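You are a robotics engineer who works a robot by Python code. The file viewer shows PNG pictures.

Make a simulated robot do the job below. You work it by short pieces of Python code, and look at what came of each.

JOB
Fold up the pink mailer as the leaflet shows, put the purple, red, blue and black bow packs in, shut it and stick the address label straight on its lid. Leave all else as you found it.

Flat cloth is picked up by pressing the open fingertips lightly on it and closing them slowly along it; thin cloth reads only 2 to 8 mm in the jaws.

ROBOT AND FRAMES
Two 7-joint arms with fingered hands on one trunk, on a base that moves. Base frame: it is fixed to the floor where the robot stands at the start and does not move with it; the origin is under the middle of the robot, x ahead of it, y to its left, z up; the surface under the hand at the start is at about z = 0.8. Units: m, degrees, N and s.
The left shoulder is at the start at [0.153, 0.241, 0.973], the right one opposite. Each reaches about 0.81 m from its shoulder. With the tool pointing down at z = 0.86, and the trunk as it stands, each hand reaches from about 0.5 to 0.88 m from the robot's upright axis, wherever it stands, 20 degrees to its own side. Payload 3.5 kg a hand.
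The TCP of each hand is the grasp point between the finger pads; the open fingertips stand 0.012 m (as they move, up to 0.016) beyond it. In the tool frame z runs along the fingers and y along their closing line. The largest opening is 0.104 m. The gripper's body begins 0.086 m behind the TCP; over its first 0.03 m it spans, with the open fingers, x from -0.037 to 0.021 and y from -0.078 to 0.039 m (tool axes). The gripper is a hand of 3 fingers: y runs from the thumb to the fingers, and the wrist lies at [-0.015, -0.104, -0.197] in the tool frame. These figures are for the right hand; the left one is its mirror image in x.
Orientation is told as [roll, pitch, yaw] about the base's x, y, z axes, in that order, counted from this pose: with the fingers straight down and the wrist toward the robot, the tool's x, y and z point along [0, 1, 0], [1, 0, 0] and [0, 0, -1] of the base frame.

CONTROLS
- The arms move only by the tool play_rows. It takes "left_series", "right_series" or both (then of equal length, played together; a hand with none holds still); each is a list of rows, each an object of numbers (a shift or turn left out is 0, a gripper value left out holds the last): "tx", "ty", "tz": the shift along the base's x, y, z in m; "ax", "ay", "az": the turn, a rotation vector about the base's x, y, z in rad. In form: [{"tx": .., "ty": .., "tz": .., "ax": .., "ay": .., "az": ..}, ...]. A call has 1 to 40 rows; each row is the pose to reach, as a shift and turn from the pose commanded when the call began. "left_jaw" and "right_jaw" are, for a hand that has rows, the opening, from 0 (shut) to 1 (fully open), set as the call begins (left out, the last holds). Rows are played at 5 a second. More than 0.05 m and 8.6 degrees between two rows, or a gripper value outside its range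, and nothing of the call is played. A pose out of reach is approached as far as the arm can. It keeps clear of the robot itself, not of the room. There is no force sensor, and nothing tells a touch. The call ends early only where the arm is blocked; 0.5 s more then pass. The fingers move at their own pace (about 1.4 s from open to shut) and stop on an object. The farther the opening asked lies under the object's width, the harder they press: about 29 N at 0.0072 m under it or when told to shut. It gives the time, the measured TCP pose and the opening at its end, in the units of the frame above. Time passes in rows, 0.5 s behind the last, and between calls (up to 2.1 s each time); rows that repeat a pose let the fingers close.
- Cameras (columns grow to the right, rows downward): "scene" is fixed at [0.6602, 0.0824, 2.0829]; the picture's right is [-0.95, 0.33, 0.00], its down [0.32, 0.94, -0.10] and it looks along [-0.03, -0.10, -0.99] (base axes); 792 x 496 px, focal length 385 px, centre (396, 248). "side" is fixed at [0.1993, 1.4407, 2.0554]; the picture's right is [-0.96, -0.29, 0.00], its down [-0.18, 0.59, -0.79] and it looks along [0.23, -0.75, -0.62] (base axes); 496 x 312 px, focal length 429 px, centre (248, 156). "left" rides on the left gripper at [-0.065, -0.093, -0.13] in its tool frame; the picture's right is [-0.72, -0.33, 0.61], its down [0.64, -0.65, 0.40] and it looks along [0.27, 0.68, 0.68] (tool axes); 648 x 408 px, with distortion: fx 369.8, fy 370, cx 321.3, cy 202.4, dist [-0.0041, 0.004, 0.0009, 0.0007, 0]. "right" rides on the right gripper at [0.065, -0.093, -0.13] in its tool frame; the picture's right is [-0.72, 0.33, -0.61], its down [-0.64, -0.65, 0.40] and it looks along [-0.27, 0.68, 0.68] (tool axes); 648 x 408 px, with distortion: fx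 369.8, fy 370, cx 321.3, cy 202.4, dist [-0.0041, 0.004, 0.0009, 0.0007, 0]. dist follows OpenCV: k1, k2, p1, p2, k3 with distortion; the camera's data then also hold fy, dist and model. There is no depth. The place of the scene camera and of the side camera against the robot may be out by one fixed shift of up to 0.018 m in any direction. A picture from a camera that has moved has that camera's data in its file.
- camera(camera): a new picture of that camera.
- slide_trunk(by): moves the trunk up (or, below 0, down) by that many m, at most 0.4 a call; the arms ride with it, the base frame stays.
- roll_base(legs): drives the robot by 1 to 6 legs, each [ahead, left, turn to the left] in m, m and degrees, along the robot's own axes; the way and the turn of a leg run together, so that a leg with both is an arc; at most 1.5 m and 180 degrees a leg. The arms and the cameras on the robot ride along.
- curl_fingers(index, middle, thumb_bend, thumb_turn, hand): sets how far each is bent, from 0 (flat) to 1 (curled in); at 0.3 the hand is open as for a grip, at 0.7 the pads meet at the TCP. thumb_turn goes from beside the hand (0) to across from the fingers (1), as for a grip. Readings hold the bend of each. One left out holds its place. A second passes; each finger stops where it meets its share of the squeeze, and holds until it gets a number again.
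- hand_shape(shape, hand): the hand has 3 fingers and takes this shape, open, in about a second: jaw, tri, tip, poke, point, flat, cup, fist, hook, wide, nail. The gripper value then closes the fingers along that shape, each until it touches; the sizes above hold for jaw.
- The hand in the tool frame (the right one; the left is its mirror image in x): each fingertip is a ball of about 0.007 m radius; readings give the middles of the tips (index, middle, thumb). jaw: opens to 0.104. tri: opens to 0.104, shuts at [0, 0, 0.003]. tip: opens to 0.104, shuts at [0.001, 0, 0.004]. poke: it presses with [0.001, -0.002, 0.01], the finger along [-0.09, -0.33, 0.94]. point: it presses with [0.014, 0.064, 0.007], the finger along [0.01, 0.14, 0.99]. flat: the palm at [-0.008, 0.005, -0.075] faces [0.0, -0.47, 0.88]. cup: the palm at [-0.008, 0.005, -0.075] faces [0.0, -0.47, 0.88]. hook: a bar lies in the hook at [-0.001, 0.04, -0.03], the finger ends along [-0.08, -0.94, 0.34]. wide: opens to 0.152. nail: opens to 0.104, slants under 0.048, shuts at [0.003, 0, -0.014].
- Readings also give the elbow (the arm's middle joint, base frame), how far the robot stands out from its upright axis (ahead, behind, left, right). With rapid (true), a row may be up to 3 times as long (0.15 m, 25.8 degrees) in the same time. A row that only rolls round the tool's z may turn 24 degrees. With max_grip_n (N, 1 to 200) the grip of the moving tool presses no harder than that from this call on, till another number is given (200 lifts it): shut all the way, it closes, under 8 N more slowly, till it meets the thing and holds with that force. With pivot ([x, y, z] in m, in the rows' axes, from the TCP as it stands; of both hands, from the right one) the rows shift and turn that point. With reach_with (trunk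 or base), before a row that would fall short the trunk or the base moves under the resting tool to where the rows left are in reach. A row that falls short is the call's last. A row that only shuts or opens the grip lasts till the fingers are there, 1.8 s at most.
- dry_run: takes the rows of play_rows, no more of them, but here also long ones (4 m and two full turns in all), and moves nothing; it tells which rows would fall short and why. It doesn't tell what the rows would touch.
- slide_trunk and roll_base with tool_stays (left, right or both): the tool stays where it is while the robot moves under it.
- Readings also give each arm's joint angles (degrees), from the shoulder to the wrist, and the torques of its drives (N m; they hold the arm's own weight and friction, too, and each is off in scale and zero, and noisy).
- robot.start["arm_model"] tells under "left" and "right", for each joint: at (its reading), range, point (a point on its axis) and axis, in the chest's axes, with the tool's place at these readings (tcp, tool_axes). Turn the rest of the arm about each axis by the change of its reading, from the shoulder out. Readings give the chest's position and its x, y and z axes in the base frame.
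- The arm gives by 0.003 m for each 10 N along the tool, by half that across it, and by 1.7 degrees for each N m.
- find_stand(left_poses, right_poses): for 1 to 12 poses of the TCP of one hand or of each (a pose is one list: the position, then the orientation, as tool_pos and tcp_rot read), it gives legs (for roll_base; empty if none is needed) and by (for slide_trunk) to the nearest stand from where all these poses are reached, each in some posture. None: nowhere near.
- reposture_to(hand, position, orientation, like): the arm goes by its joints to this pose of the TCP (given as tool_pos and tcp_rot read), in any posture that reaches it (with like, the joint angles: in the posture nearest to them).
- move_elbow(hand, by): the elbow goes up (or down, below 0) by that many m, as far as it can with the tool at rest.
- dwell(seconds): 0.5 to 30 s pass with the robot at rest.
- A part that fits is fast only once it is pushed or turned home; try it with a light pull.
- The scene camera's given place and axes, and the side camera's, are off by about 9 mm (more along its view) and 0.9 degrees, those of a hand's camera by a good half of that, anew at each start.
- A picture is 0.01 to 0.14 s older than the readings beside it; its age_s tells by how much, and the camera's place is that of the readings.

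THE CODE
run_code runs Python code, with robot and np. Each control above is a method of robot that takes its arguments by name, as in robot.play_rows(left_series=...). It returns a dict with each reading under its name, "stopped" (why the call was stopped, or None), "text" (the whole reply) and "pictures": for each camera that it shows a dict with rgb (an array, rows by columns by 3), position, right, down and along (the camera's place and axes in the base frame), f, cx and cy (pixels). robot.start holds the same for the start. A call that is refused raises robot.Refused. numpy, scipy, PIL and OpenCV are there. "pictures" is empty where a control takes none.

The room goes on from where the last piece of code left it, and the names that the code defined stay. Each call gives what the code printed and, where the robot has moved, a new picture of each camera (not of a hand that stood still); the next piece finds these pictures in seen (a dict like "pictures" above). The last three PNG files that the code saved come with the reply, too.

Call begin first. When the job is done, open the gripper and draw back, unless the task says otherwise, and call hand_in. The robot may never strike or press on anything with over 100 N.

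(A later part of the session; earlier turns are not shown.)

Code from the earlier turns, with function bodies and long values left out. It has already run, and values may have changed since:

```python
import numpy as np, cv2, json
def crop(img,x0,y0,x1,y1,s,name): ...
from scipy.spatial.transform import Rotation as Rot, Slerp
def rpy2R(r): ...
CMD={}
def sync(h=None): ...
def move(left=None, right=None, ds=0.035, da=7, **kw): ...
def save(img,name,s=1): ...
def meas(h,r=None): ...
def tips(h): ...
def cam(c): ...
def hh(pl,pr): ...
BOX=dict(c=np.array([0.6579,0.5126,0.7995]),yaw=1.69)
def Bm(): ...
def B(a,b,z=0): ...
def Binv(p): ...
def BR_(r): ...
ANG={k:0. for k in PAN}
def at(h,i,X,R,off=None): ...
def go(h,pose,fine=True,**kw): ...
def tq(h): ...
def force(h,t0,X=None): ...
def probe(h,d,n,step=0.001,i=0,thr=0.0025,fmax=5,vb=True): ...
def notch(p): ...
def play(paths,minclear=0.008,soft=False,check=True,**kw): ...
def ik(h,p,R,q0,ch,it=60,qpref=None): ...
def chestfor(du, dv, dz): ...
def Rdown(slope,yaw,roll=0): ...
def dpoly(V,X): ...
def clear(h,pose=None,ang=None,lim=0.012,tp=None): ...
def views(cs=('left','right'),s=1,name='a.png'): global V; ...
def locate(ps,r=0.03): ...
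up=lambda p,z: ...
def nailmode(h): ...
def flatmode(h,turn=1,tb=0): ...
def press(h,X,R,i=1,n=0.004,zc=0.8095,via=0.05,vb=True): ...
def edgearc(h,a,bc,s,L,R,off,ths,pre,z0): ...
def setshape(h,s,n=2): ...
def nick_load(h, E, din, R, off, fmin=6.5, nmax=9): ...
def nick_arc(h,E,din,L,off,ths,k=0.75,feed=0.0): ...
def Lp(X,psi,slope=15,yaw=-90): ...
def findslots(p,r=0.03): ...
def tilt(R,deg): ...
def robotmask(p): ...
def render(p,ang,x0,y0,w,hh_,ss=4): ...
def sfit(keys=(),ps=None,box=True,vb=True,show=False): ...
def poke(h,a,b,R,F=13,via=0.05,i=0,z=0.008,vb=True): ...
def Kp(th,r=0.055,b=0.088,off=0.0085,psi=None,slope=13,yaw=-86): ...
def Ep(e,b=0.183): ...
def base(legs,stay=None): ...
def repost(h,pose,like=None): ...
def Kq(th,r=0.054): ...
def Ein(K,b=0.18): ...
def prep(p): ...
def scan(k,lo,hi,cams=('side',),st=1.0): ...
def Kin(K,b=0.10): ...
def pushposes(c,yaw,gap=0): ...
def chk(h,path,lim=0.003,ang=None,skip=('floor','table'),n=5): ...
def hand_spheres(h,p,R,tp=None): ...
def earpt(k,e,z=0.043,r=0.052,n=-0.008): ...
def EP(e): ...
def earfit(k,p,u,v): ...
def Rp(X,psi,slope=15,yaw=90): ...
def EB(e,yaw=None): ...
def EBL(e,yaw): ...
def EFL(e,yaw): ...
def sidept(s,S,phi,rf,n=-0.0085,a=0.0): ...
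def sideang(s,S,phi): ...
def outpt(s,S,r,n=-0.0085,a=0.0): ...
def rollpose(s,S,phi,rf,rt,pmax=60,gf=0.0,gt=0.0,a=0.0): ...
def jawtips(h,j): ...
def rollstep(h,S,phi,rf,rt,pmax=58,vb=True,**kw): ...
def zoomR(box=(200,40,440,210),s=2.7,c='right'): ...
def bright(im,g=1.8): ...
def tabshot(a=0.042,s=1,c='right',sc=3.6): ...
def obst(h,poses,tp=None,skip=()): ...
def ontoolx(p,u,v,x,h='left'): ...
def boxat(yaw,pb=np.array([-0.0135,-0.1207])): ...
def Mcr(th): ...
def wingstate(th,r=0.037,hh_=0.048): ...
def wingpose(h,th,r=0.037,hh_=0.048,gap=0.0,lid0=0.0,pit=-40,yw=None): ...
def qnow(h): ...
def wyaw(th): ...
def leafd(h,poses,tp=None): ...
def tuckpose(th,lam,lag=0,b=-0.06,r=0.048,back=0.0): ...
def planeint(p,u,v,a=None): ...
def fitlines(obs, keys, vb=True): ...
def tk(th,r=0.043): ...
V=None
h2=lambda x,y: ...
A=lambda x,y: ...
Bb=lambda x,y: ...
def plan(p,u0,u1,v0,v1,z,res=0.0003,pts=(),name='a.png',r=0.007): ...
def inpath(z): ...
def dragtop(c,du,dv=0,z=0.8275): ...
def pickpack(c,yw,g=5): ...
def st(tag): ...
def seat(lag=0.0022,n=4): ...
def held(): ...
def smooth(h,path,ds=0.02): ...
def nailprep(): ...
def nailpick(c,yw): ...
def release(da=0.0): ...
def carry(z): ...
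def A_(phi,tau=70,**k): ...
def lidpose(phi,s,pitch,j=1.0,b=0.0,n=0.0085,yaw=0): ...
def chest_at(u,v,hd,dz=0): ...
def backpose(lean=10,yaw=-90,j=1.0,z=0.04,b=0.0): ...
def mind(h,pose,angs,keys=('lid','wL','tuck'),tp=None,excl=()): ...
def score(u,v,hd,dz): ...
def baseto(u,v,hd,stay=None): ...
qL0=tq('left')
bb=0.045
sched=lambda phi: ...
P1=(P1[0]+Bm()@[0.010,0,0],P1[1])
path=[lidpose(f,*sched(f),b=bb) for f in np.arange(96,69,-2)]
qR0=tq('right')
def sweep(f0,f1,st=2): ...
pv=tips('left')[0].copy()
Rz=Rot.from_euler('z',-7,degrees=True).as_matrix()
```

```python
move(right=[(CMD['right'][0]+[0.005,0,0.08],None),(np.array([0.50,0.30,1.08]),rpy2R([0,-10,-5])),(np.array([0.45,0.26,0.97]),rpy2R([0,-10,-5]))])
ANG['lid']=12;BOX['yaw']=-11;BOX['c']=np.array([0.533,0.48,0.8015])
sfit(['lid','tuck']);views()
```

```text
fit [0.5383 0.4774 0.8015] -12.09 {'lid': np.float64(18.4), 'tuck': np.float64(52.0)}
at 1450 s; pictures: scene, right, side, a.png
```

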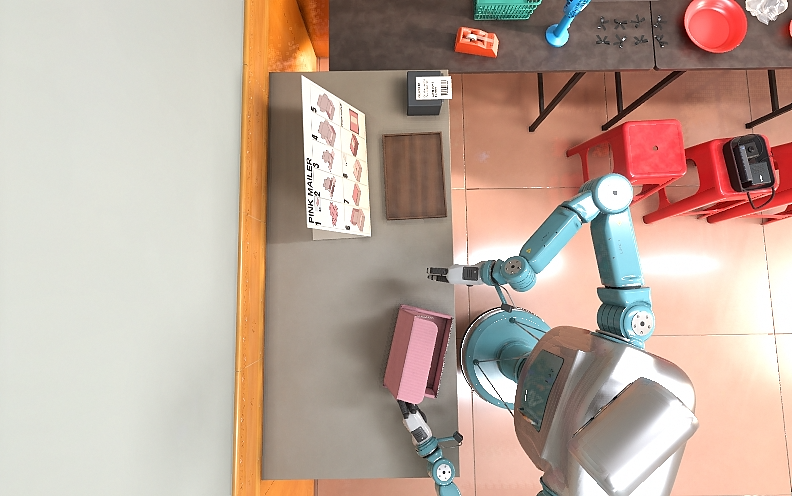

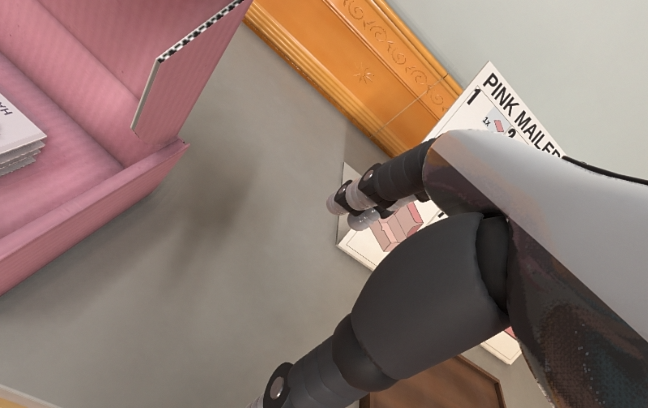

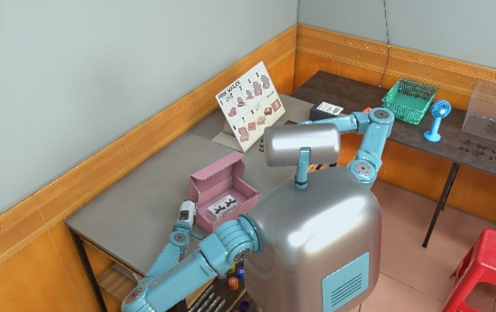

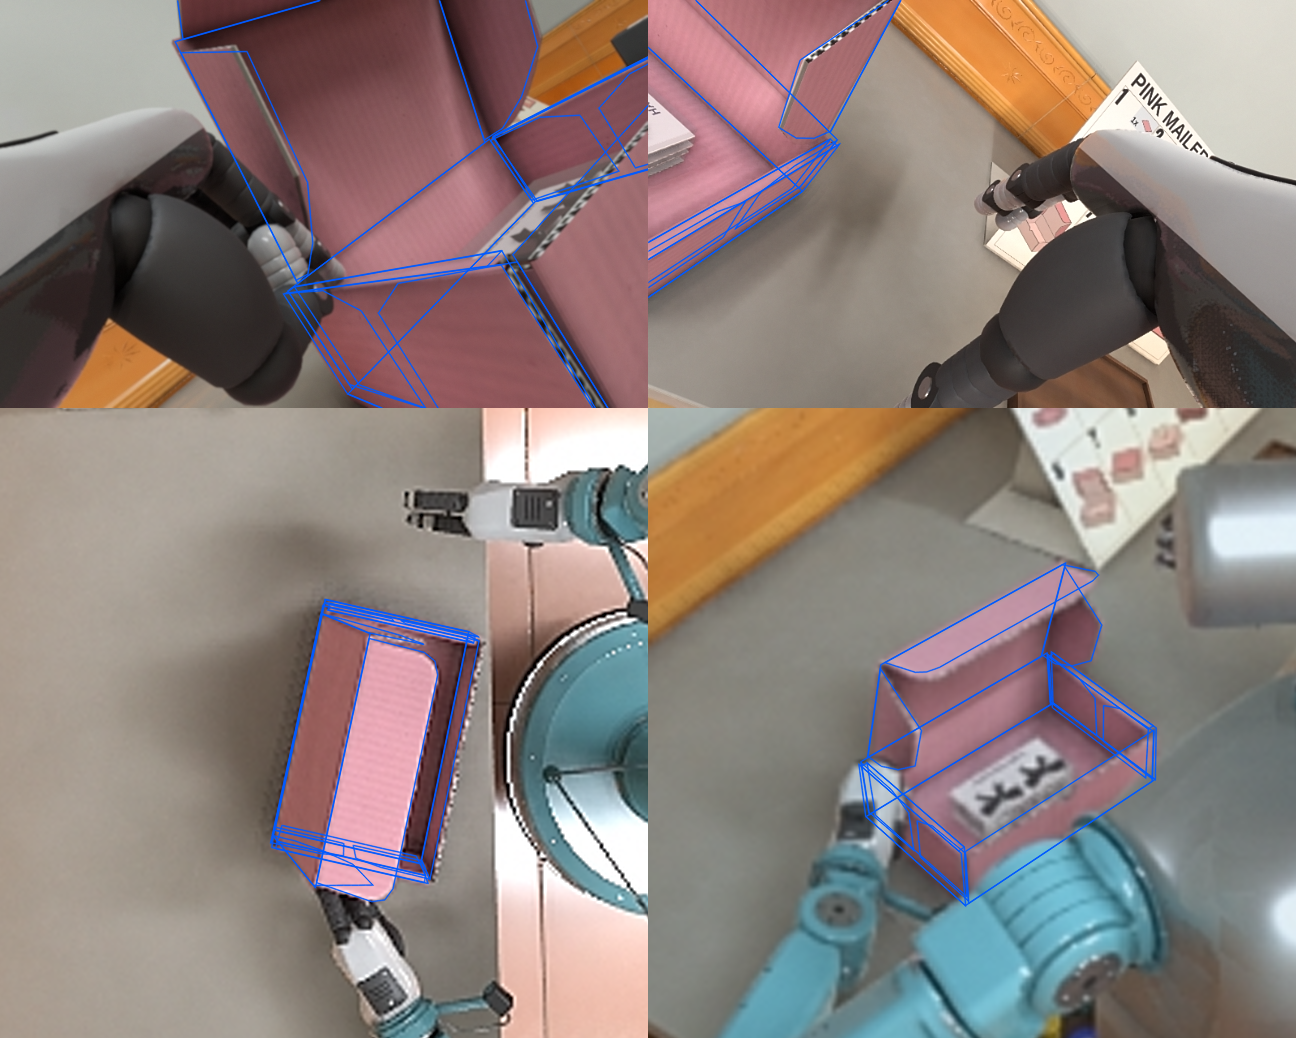

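```python
move(left=[(CMD['left'][0]+Bm()@[-0.002,0.001,0.006],None),(CMD['left'][0]+Bm()@[-0.01,0.02,0.016],None),(CMD['left'][0]+Bm()@[-0.04,0.12,0.07],None)],ds=0.006)
sfit(['lid','tuck']);views()
save(cam('left')['rgb'],'b.png',2)
```

```text
fit [0.538  0.4778 0.8015] -11.84 {'lid': np.float64(18.0), 'tuck': np.float64(53.5)}
at 1456 s; pictures: scene, left, side, a.png, b.png
```

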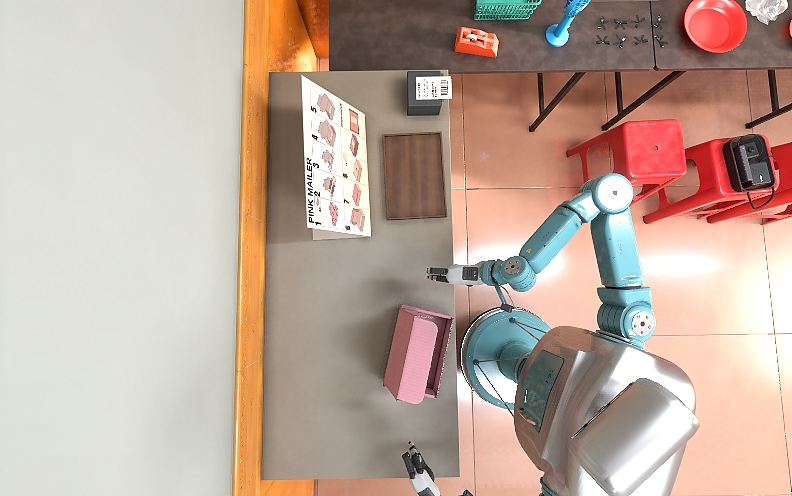

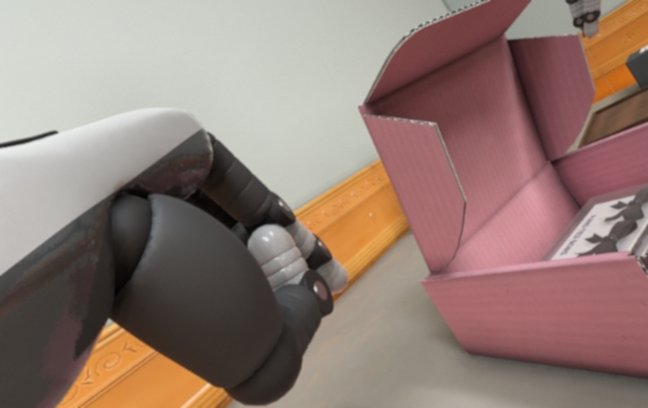

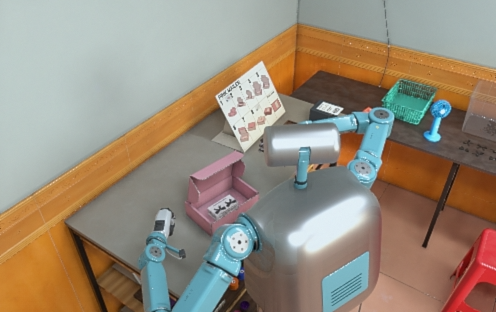

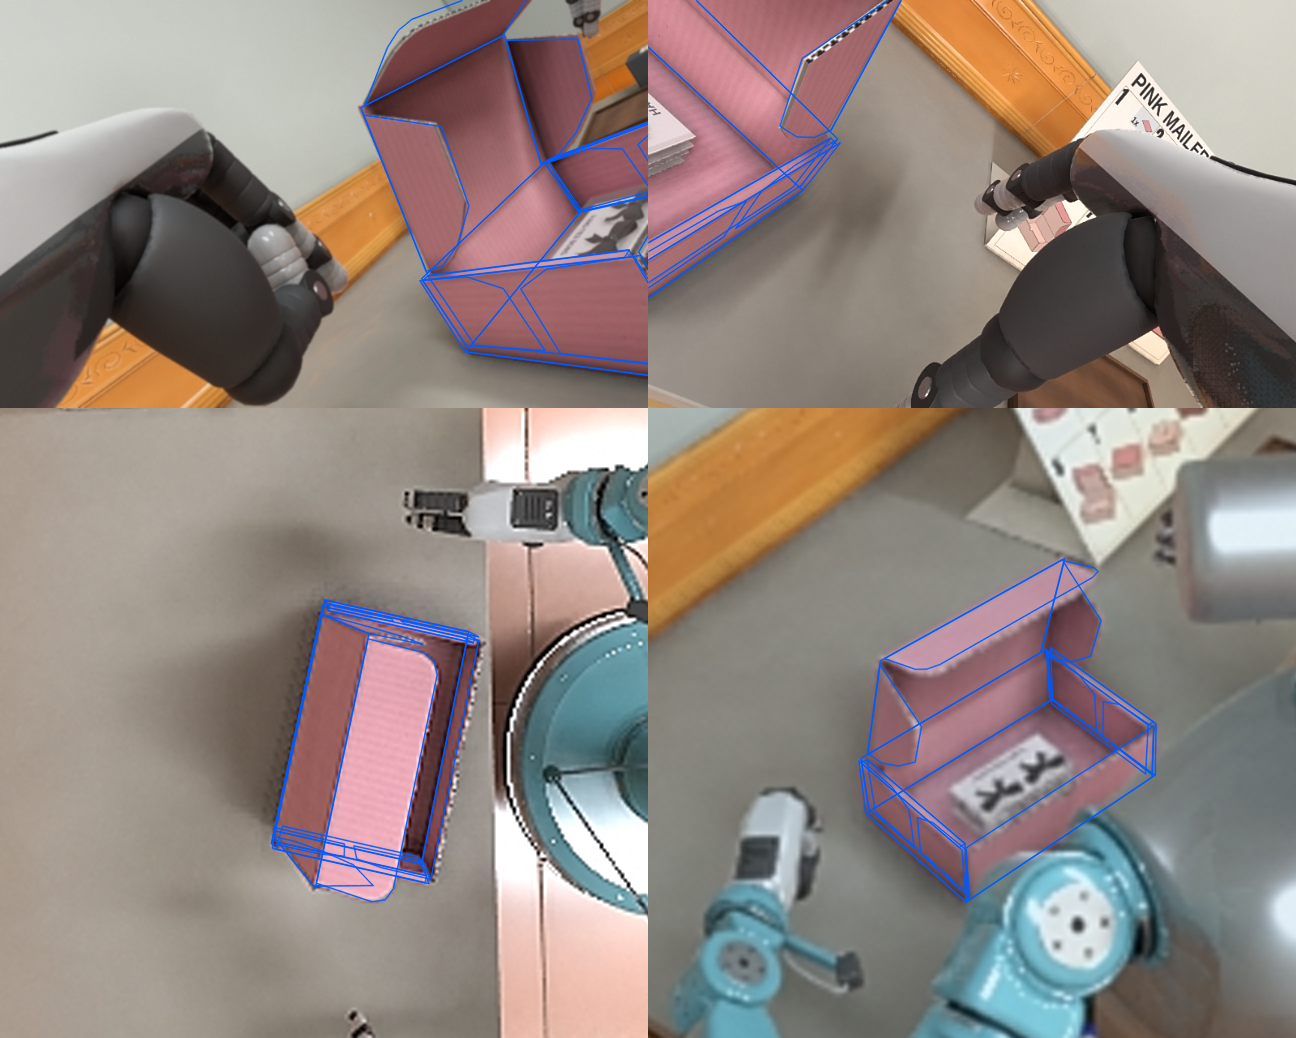

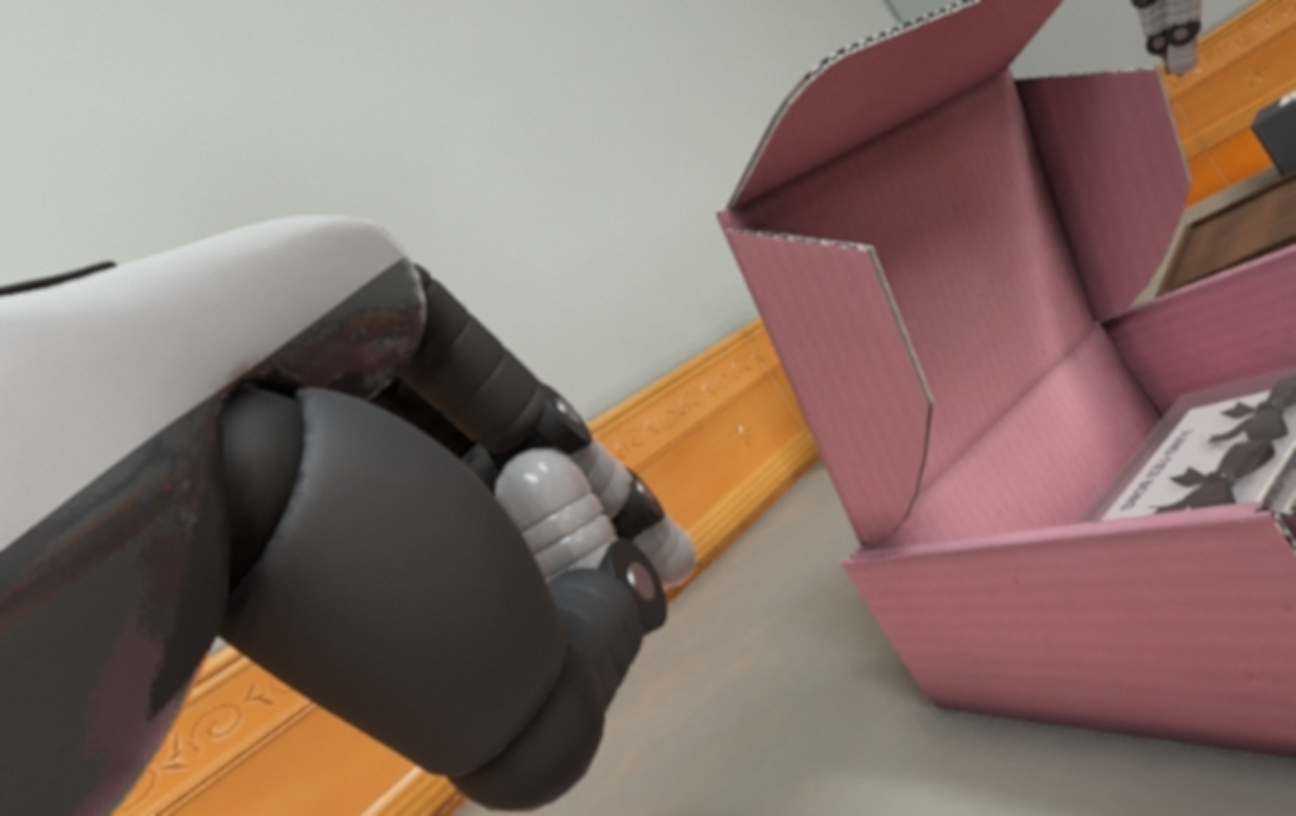

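```python
p=cam('left')
fitlines([(p,'tuck',(0.374,-0.09),(0.374,0.09),0,[(430,21),(480,3.5)]),(p,'wL',(0.218,0.177),(0.277,0.177),0,[(437,126),(464,199)])],['tuck','wL'])
RLh=Rot.from_rotvec(Bm()@[-1,0,0]*np.radians(15)).as_matrix()@BR_([0,-32,-45])
Lh=at('left',0,B(-0.066,0.122,0.081),RLh)
bb=0.05
sched=lambda phi:(np.interp(phi,[30,50,76],[0.042,0.032,0.018]),np.interp(phi,[30,60,76],[-22,-10,-4]))
for phi in (74,60,50,40,33,30):
    P=lidpose(phi,*sched(phi),b=bb)
    print(phi,'L',clear('left',Lh,A_(phi,64),0.012),'hh %.3f'%hh(Lh,P))
Lps=[Lh,backpose(7,-87)]
Rps=[lidpose(76,0.018,-4,b=bb),lidpose(50,0.032,-14,b=bb),lidpose(30,0.04,-22,b=bb),lidpose(22,0.04,-25,0.6),lidpose(0,0.03,-25,0.6)]
for st_ in [(0.0625,0.617,-22,0),(0.04,0.66,-28,0),(0.04,0.70,-32,0),(0.02,0.66,-28,0),(0.04,0.62,-28,0)]:
    print(st_,[(float(a),b,c) for a,b,c in score(*st_)])
```

```text
{'tuck': np.float64(60.2), 'wL': np.float64(88.6)} [ 0.7 -0.7 -0.4  0.4]
74 L ['F-idx13 9', 'eFL-idx13 3', 'SL-idx13 1', 'TL-idx13 0', 'IL-idx13 2'] hh 0.090
60 L ['F-idx13 9', 'eFL-idx13 3', 'SL-idx13 1', 'TL-idx13 0', 'IL-idx13 2'] hh 0.080
50 L ['F-idx13 9', 'eFL-idx13 3', 'SL-idx13 1', 'TL-idx13 0', 'IL-idx13 2', 'wL-mid16 11'] hh 0.075
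40 L ['F-idx13 9', 'eFL-idx13 3', 'SL-idx13 1', 'TL-idx13 0', 'IL-idx13 2', 'wL-idx12 10'] hh 0.075
33 L ['F-idx13 9', 'eFL-idx13 3', 'SL-idx13 1', 'TL-idx13 0', 'IL-idx13 2', 'wL-idx13 4'] hh 0.068
30 L ['F-idx13 9', 'eFL-idx13 3', 'SL-idx13 1', 'TL-idx13 0', 'IL-idx13 2', 'wL-idx13 3'] hh 0.060
(0.0625, 0.617, -22, 0) [(0.0, 3, 140), (0.0, 41, 61), (0.0, 23, 99), (0.0, 21, 116), (0.0, 16, 121), (0.0, 15, 128), (0.0, 9, 128)]
(0.04, 0.66, -28, 0) [(0.0, 4, 139), (0.0, 44, 54), (0.0, 21, 91), (0.0, 23, 110), (0.0, 22, 117), (0.0, 21, 122), (0.0, 20, 123)]
(0.04, 0.7, -32, 0) [(0.0, 3, 140), (0.0, 44, 51), (0.0, 22, 89), (0.0, 26, 110), (0.0, 25, 118), (0.0, 22, 121), (0.0, 21, 122)]
(0.02, 0.66, -28, 0) [(0.0, 7, 136), (0.0, 36, 44), (0.0, 19, 85), (0.0, 22, 106), (0.0, 22, 113), (0.0, 25, 118), (0.0, 23, 119)]
(0.04, 0.62, -28, 0) [(0.0, 4, 139), (0.0, 34, 63), (0.0, 15, 86), (0.0, 16, 106), (0.0, 14, 112), (0.0, 20, 119), (0.0, 16, 119)]
at 1456 s; pictures: none, as the robot has not moved
```

```python
for yaw,pt,out in [(-60,-25,20),(-55,-20,25),(-70,-30,15),(-65,-35,12)]:
    R=Rot.from_rotvec(Bm()@[-1,0,0]*np.radians(out)).as_matrix()@BR_([0,pt,yaw]);P=at('left',0,B(-0.066,0.122,0.081),R)
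    q,e=ik('left',*P,qnow('left'),chest_at(0.035,0.65,-27))
    print(yaw,pt,out,round(mind('left',P,[A_(f,60) for f in (74,60,50,40,33,30)],excl=(12,13)),4),q.round(0),round(e,1),round(min(hh(P,lidpose(f,*sched(f),b=bb)) for f in (74,50,30)),3))
```

```text
-60 -25 20 0.0052 [ -4.  59.  -9. 129.  98. -16. -38.] 0.0 0.061
-55 -20 25 0.0068 [ 11.  75. -33. 131. 116.   4. -45.] 0.0 0.062
-70 -30 15 0.0027 [ -0.  55.  -8. 123. 116. -28. -62.] 0.0 0.059
-65 -35 12 0.0054 [ -5.  54.  -5. 126. 111. -22. -59.] 0.0 0.061
at 1456 s; pictures: none, as the robot has not moved
```

```python
baseto(0.035,0.65,-27,'both')
RLh=Rot.from_rotvec(Bm()@[-1,0,0]*np.radians(15)).as_matrix()@BR_([0,-33,-60])
Lh=at('left',0,B(-0.066,0.1225,0.085),RLh)
lp=[(Lh[0]+Bm()@[0,0.03,0.025],RLh),Lh]
print(chk('left',lp,lim=0.004))
go('left',lp,ds=0.02);sync('left');qL0=tq('left')
views();crop(cam('left')['rgb'],260,190,460,360,5,'b.png')
```

```text
base [0.0341 0.6519] -26.5 []
left contacts {} | every row is in reach
True
at 1461 s; pictures: scene, left, side, a.png, b.png
```

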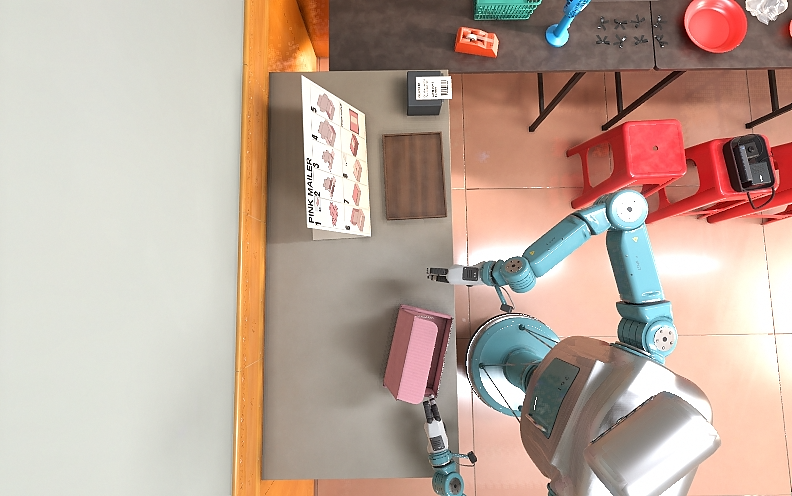

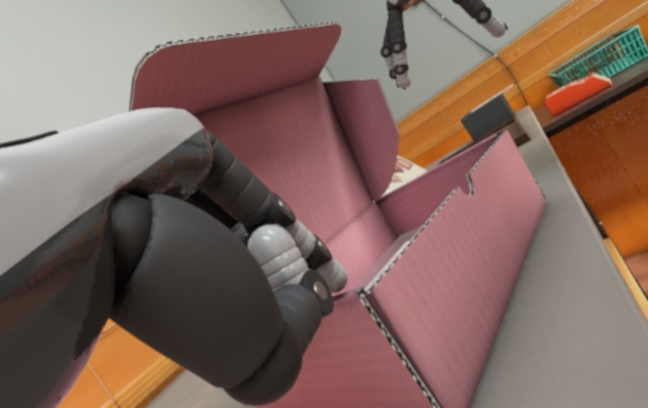

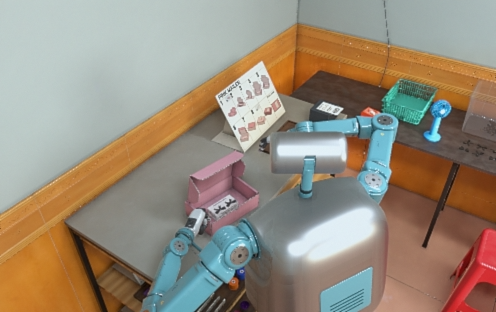

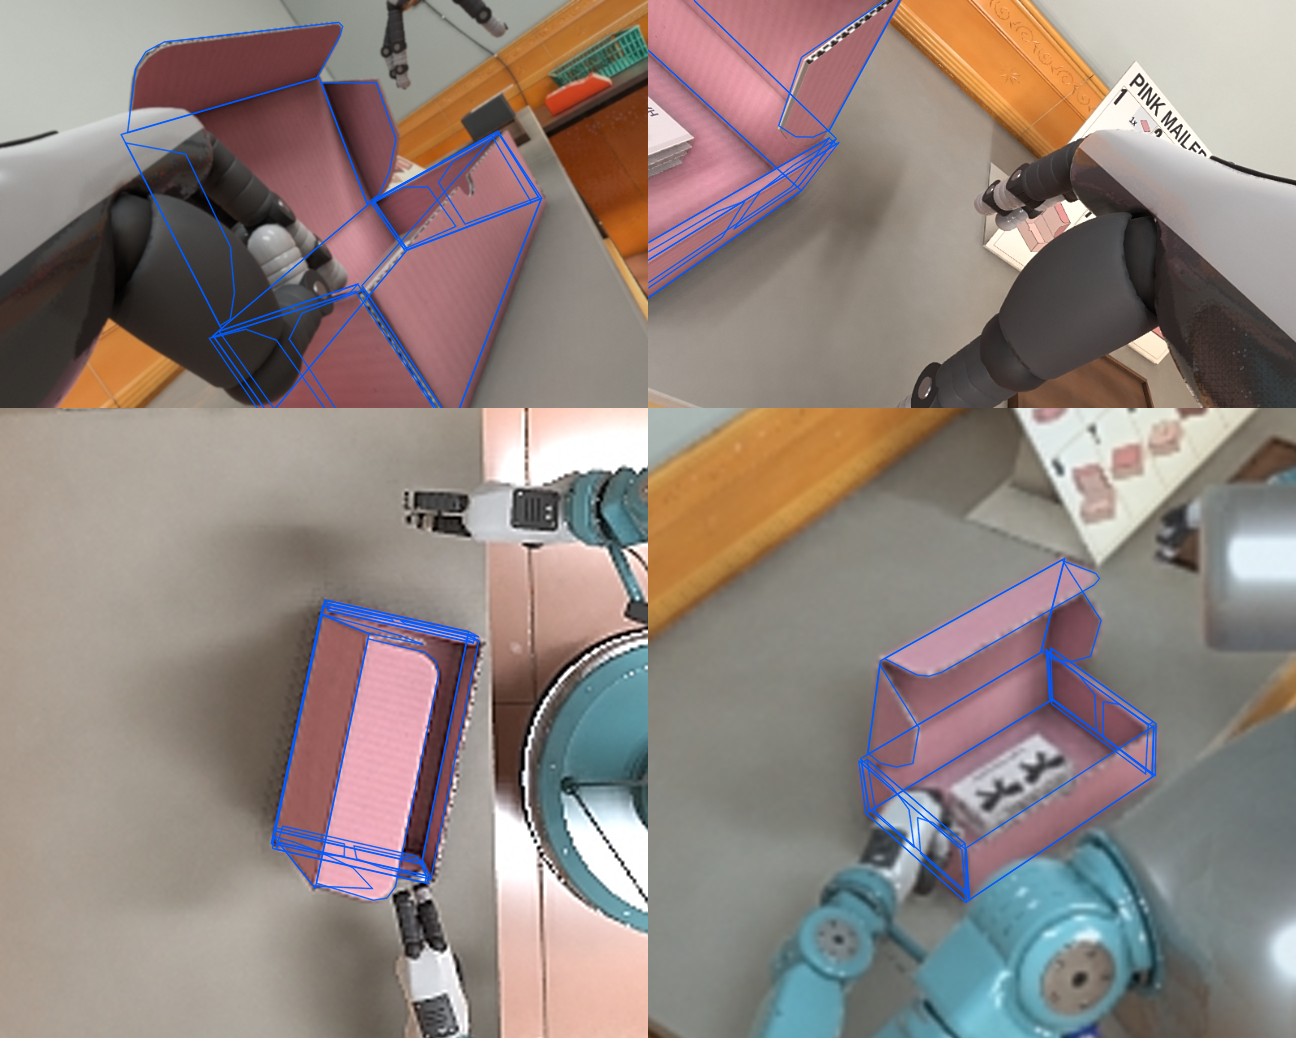

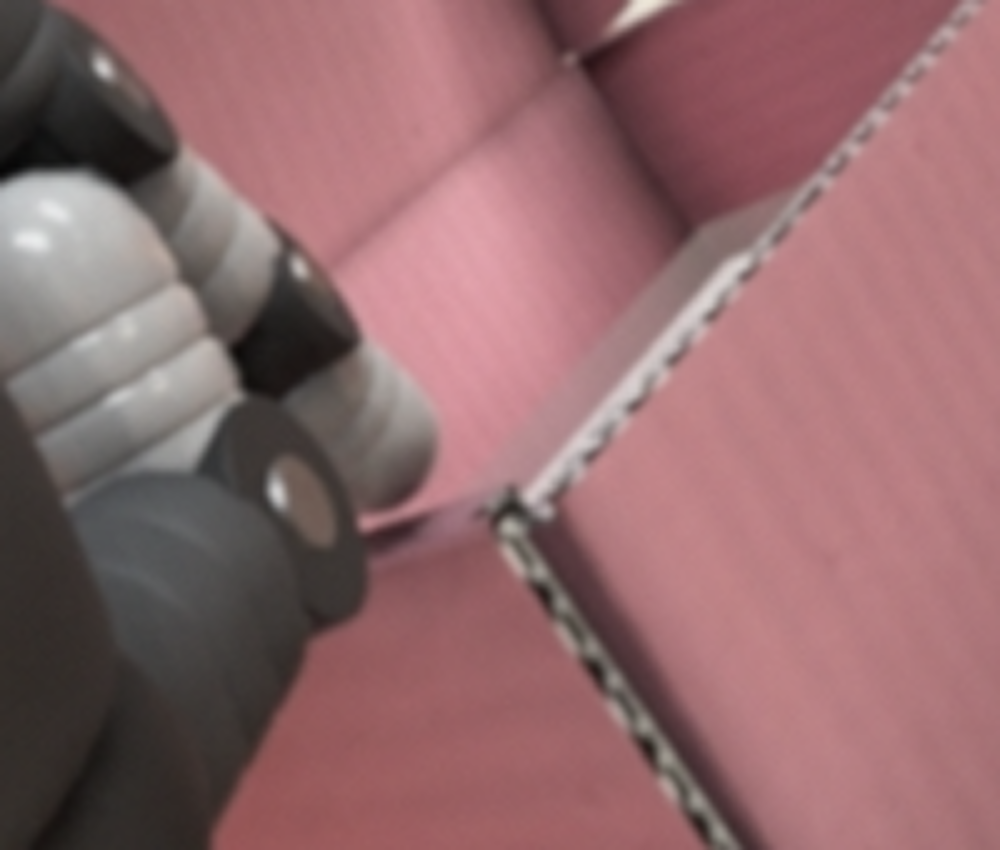

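```python
BOX['c']=BOX['c']+Bm()@[-0.002,0.001,0]
go('left',at('left',0,B(-0.066,0.1225,0.0825),RLh),ds=0.003);sync('left');qL0=tq('left')
probe('left',[0,0,-1],10,step=0.001,thr=0.006,fmax=7.5)
print(Binv(tips('left')[0]))
P0=lidpose(74,0.018,-4,b=bb,n=0.016)
rp=[(np.array([0.47,0.29,1.10]),BR_([0,-8,0])),up(P0,0.075),P0]
print(chk('right',rp,lim=0.006))
move(right=rp[:2]);move(right=P0,ds=0.015);qR0=tq('right')
views()
```

```text
0 tip [0.4969 0.6129 0.8839] lag 0.0010 F [ 0.9 -2.3 -1.1]
1 tip [0.4969 0.6126 0.8826] lag 0.0007 F [ 1.5 -5.  -0.4]
2 tip [0.4953 0.612  0.8803] lag -0.0006 F [-1.5  2.6  3.9]
3 tip [0.4951 0.6141 0.8799] lag 0.0001 F [-0.1 -0.6  2.7]
4 tip [0.4951 0.6139 0.8796] lag 0.0008 F [ 0.6 -2.3  4.5]
5 tip [0.4955 0.6139 0.8793] lag 0.0015 F [-1.1  0.7  7.6]
[-0.0675  0.1235  0.0778]
right contacts {(2, 'lid-idx'): 4.0, (2, 'tuck-idx'): 4.0} | every row is in reach
True
at 1469 s; pictures: scene, right, left, side, a.png
```

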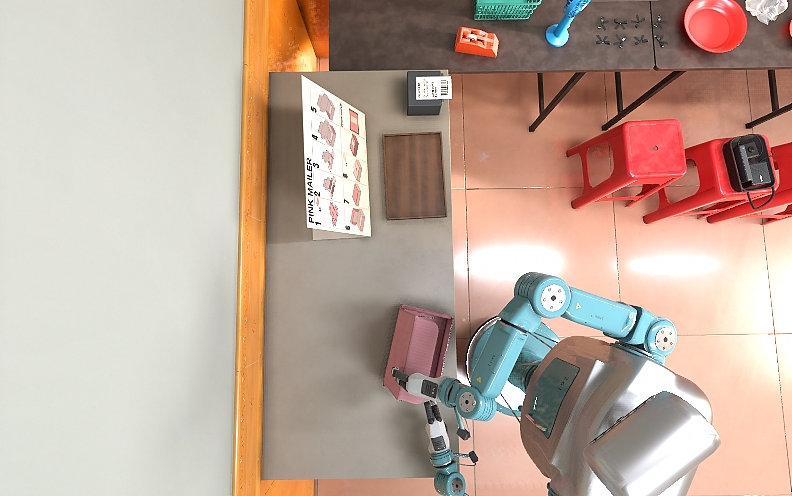

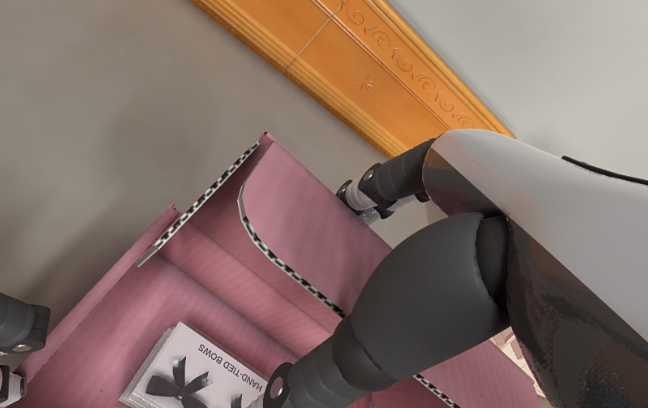

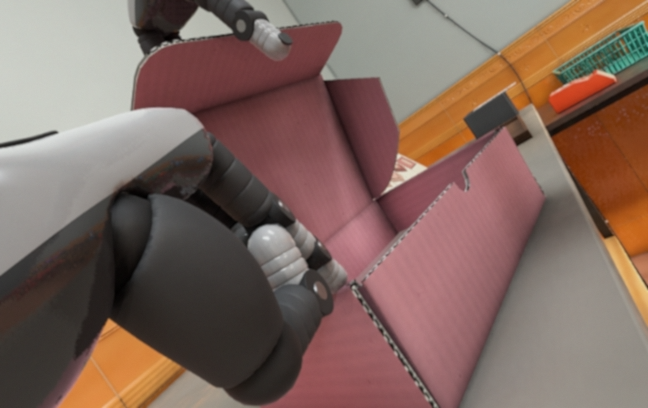

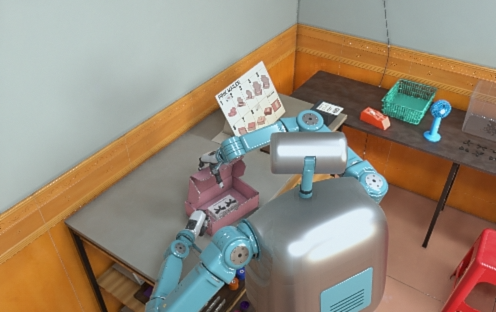

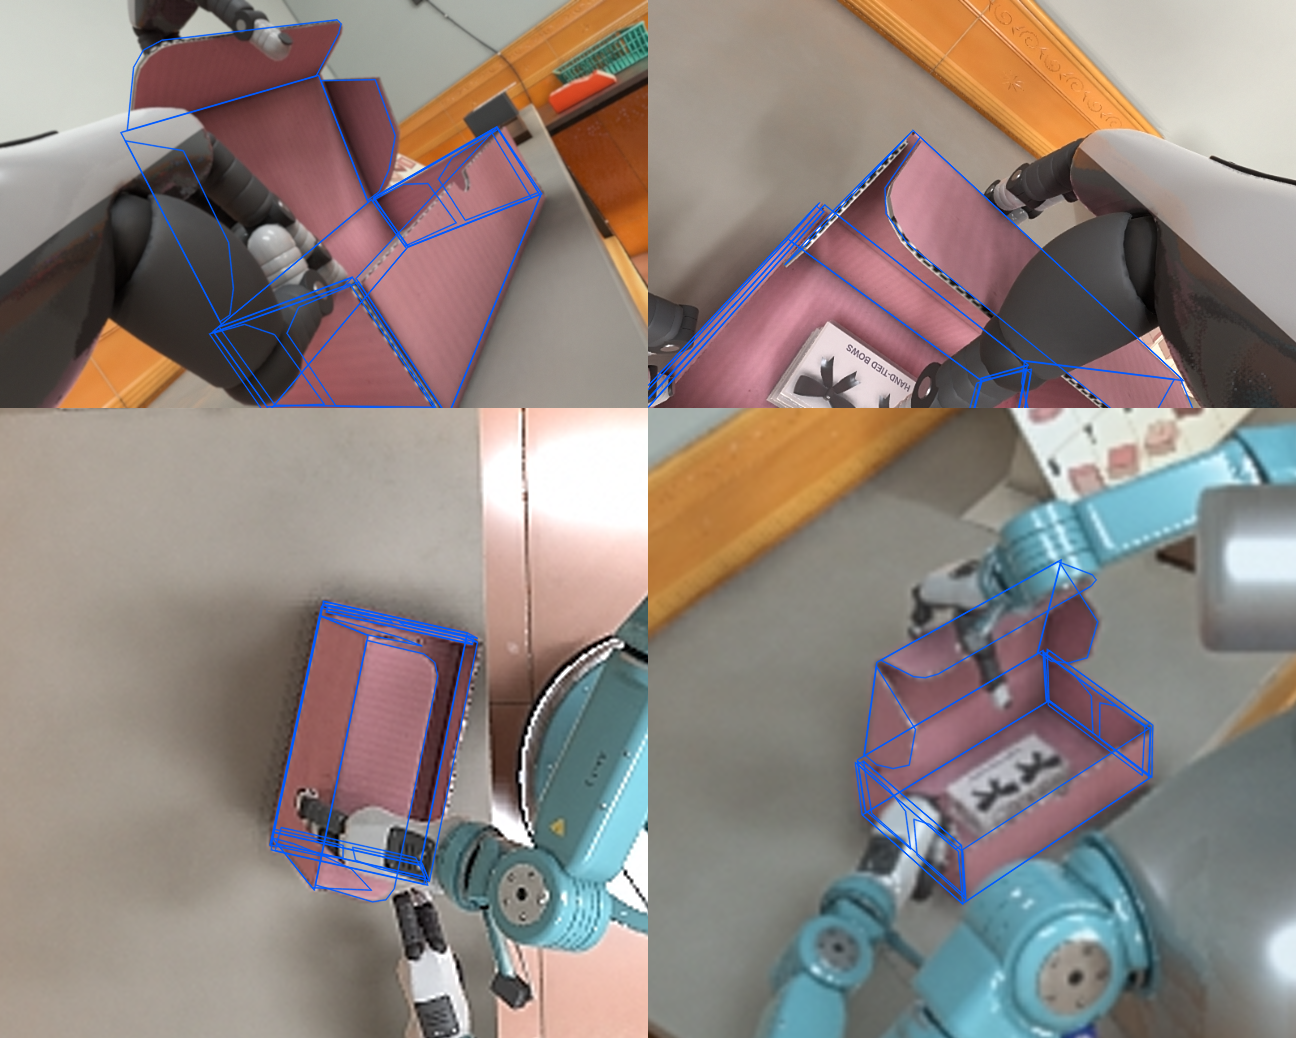

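```python
sweep(74,62)
```

```text
[-0.0662  0.1232  0.0782] [-1.4  2.6  9. ] R [-1.7 -0.3  3.1] [-0.0016 -0.0004 -0.0003]
at 1472 s; pictures: scene, right, side, a.png, b.png
```

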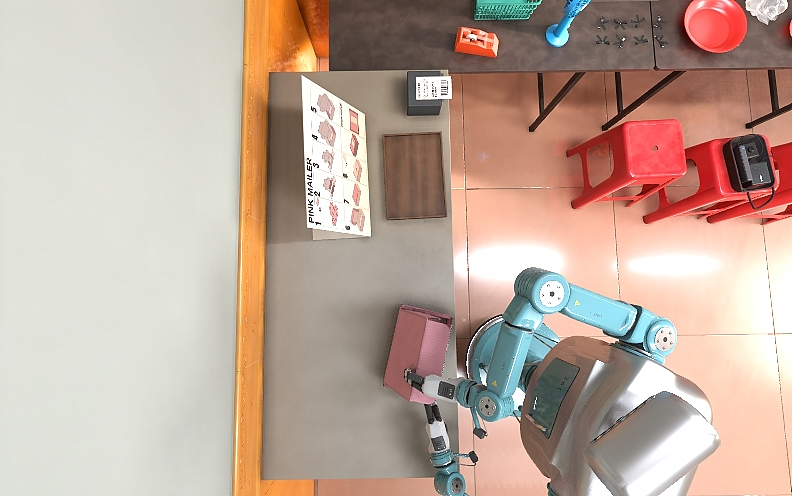

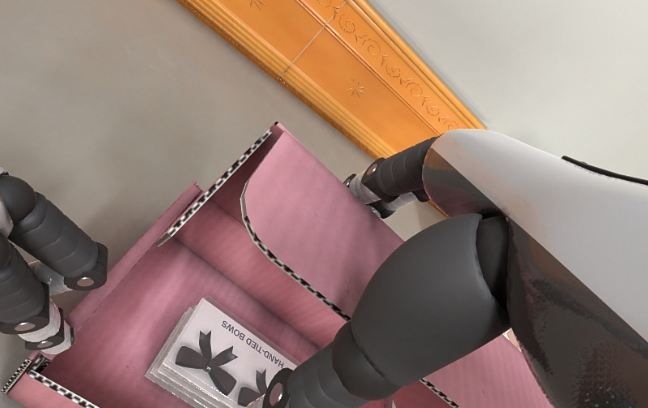

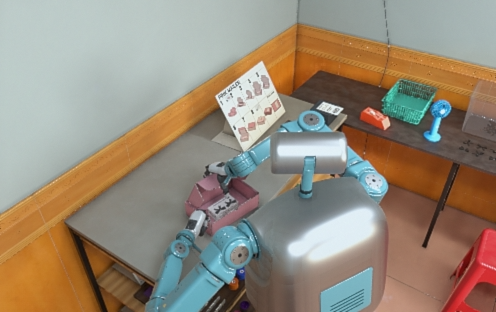

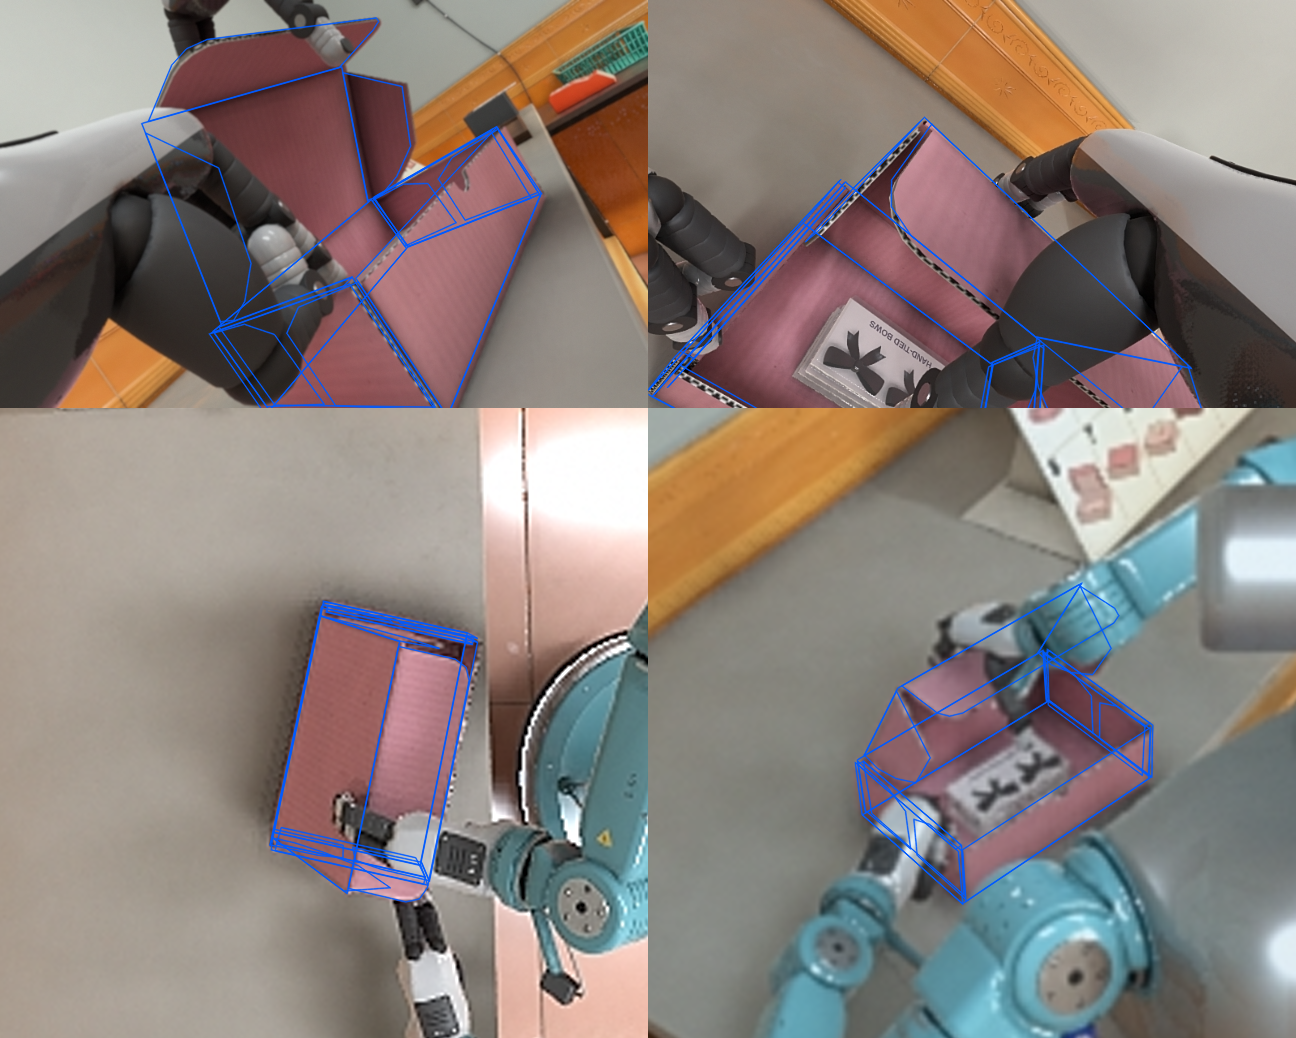

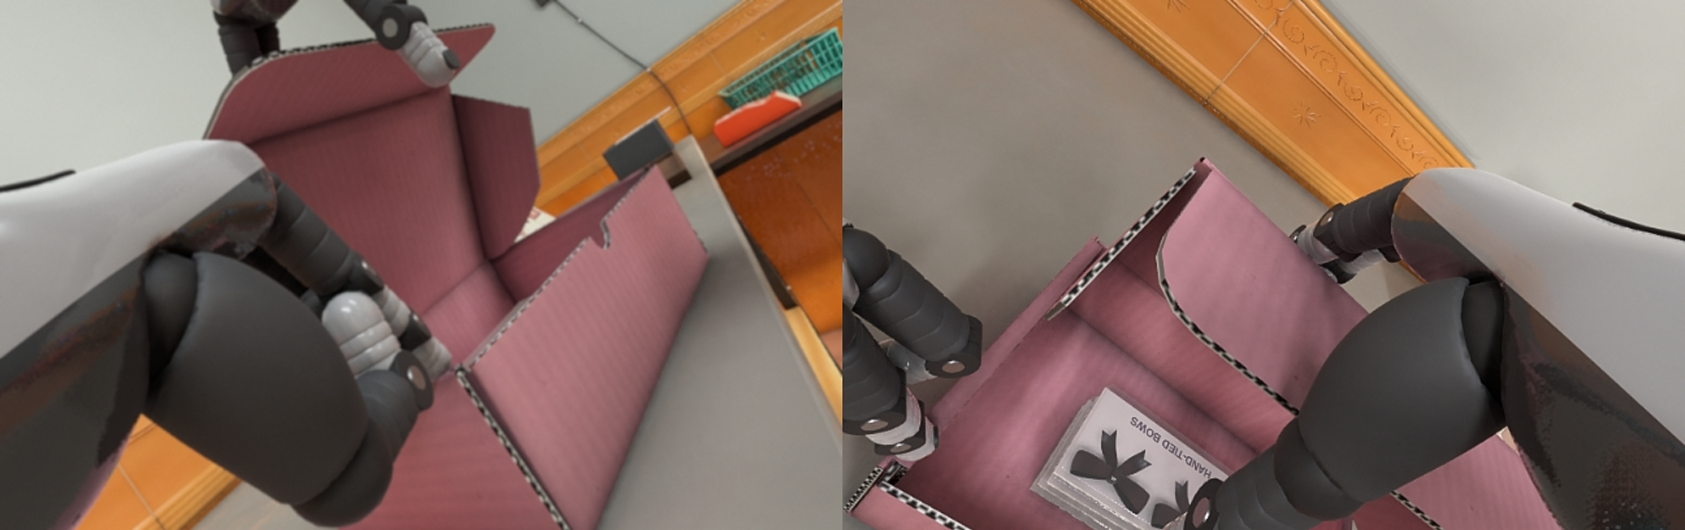

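```python
sweep(60,54)
```

```text
[-0.0667  0.123   0.0786] [-1.6  3.9  9.6] R [-1.1 -0.1  3.5] [-0.0003  0.0004 -0.0006]
at 1473 s; pictures: scene, right, side, a.png, b.png
```

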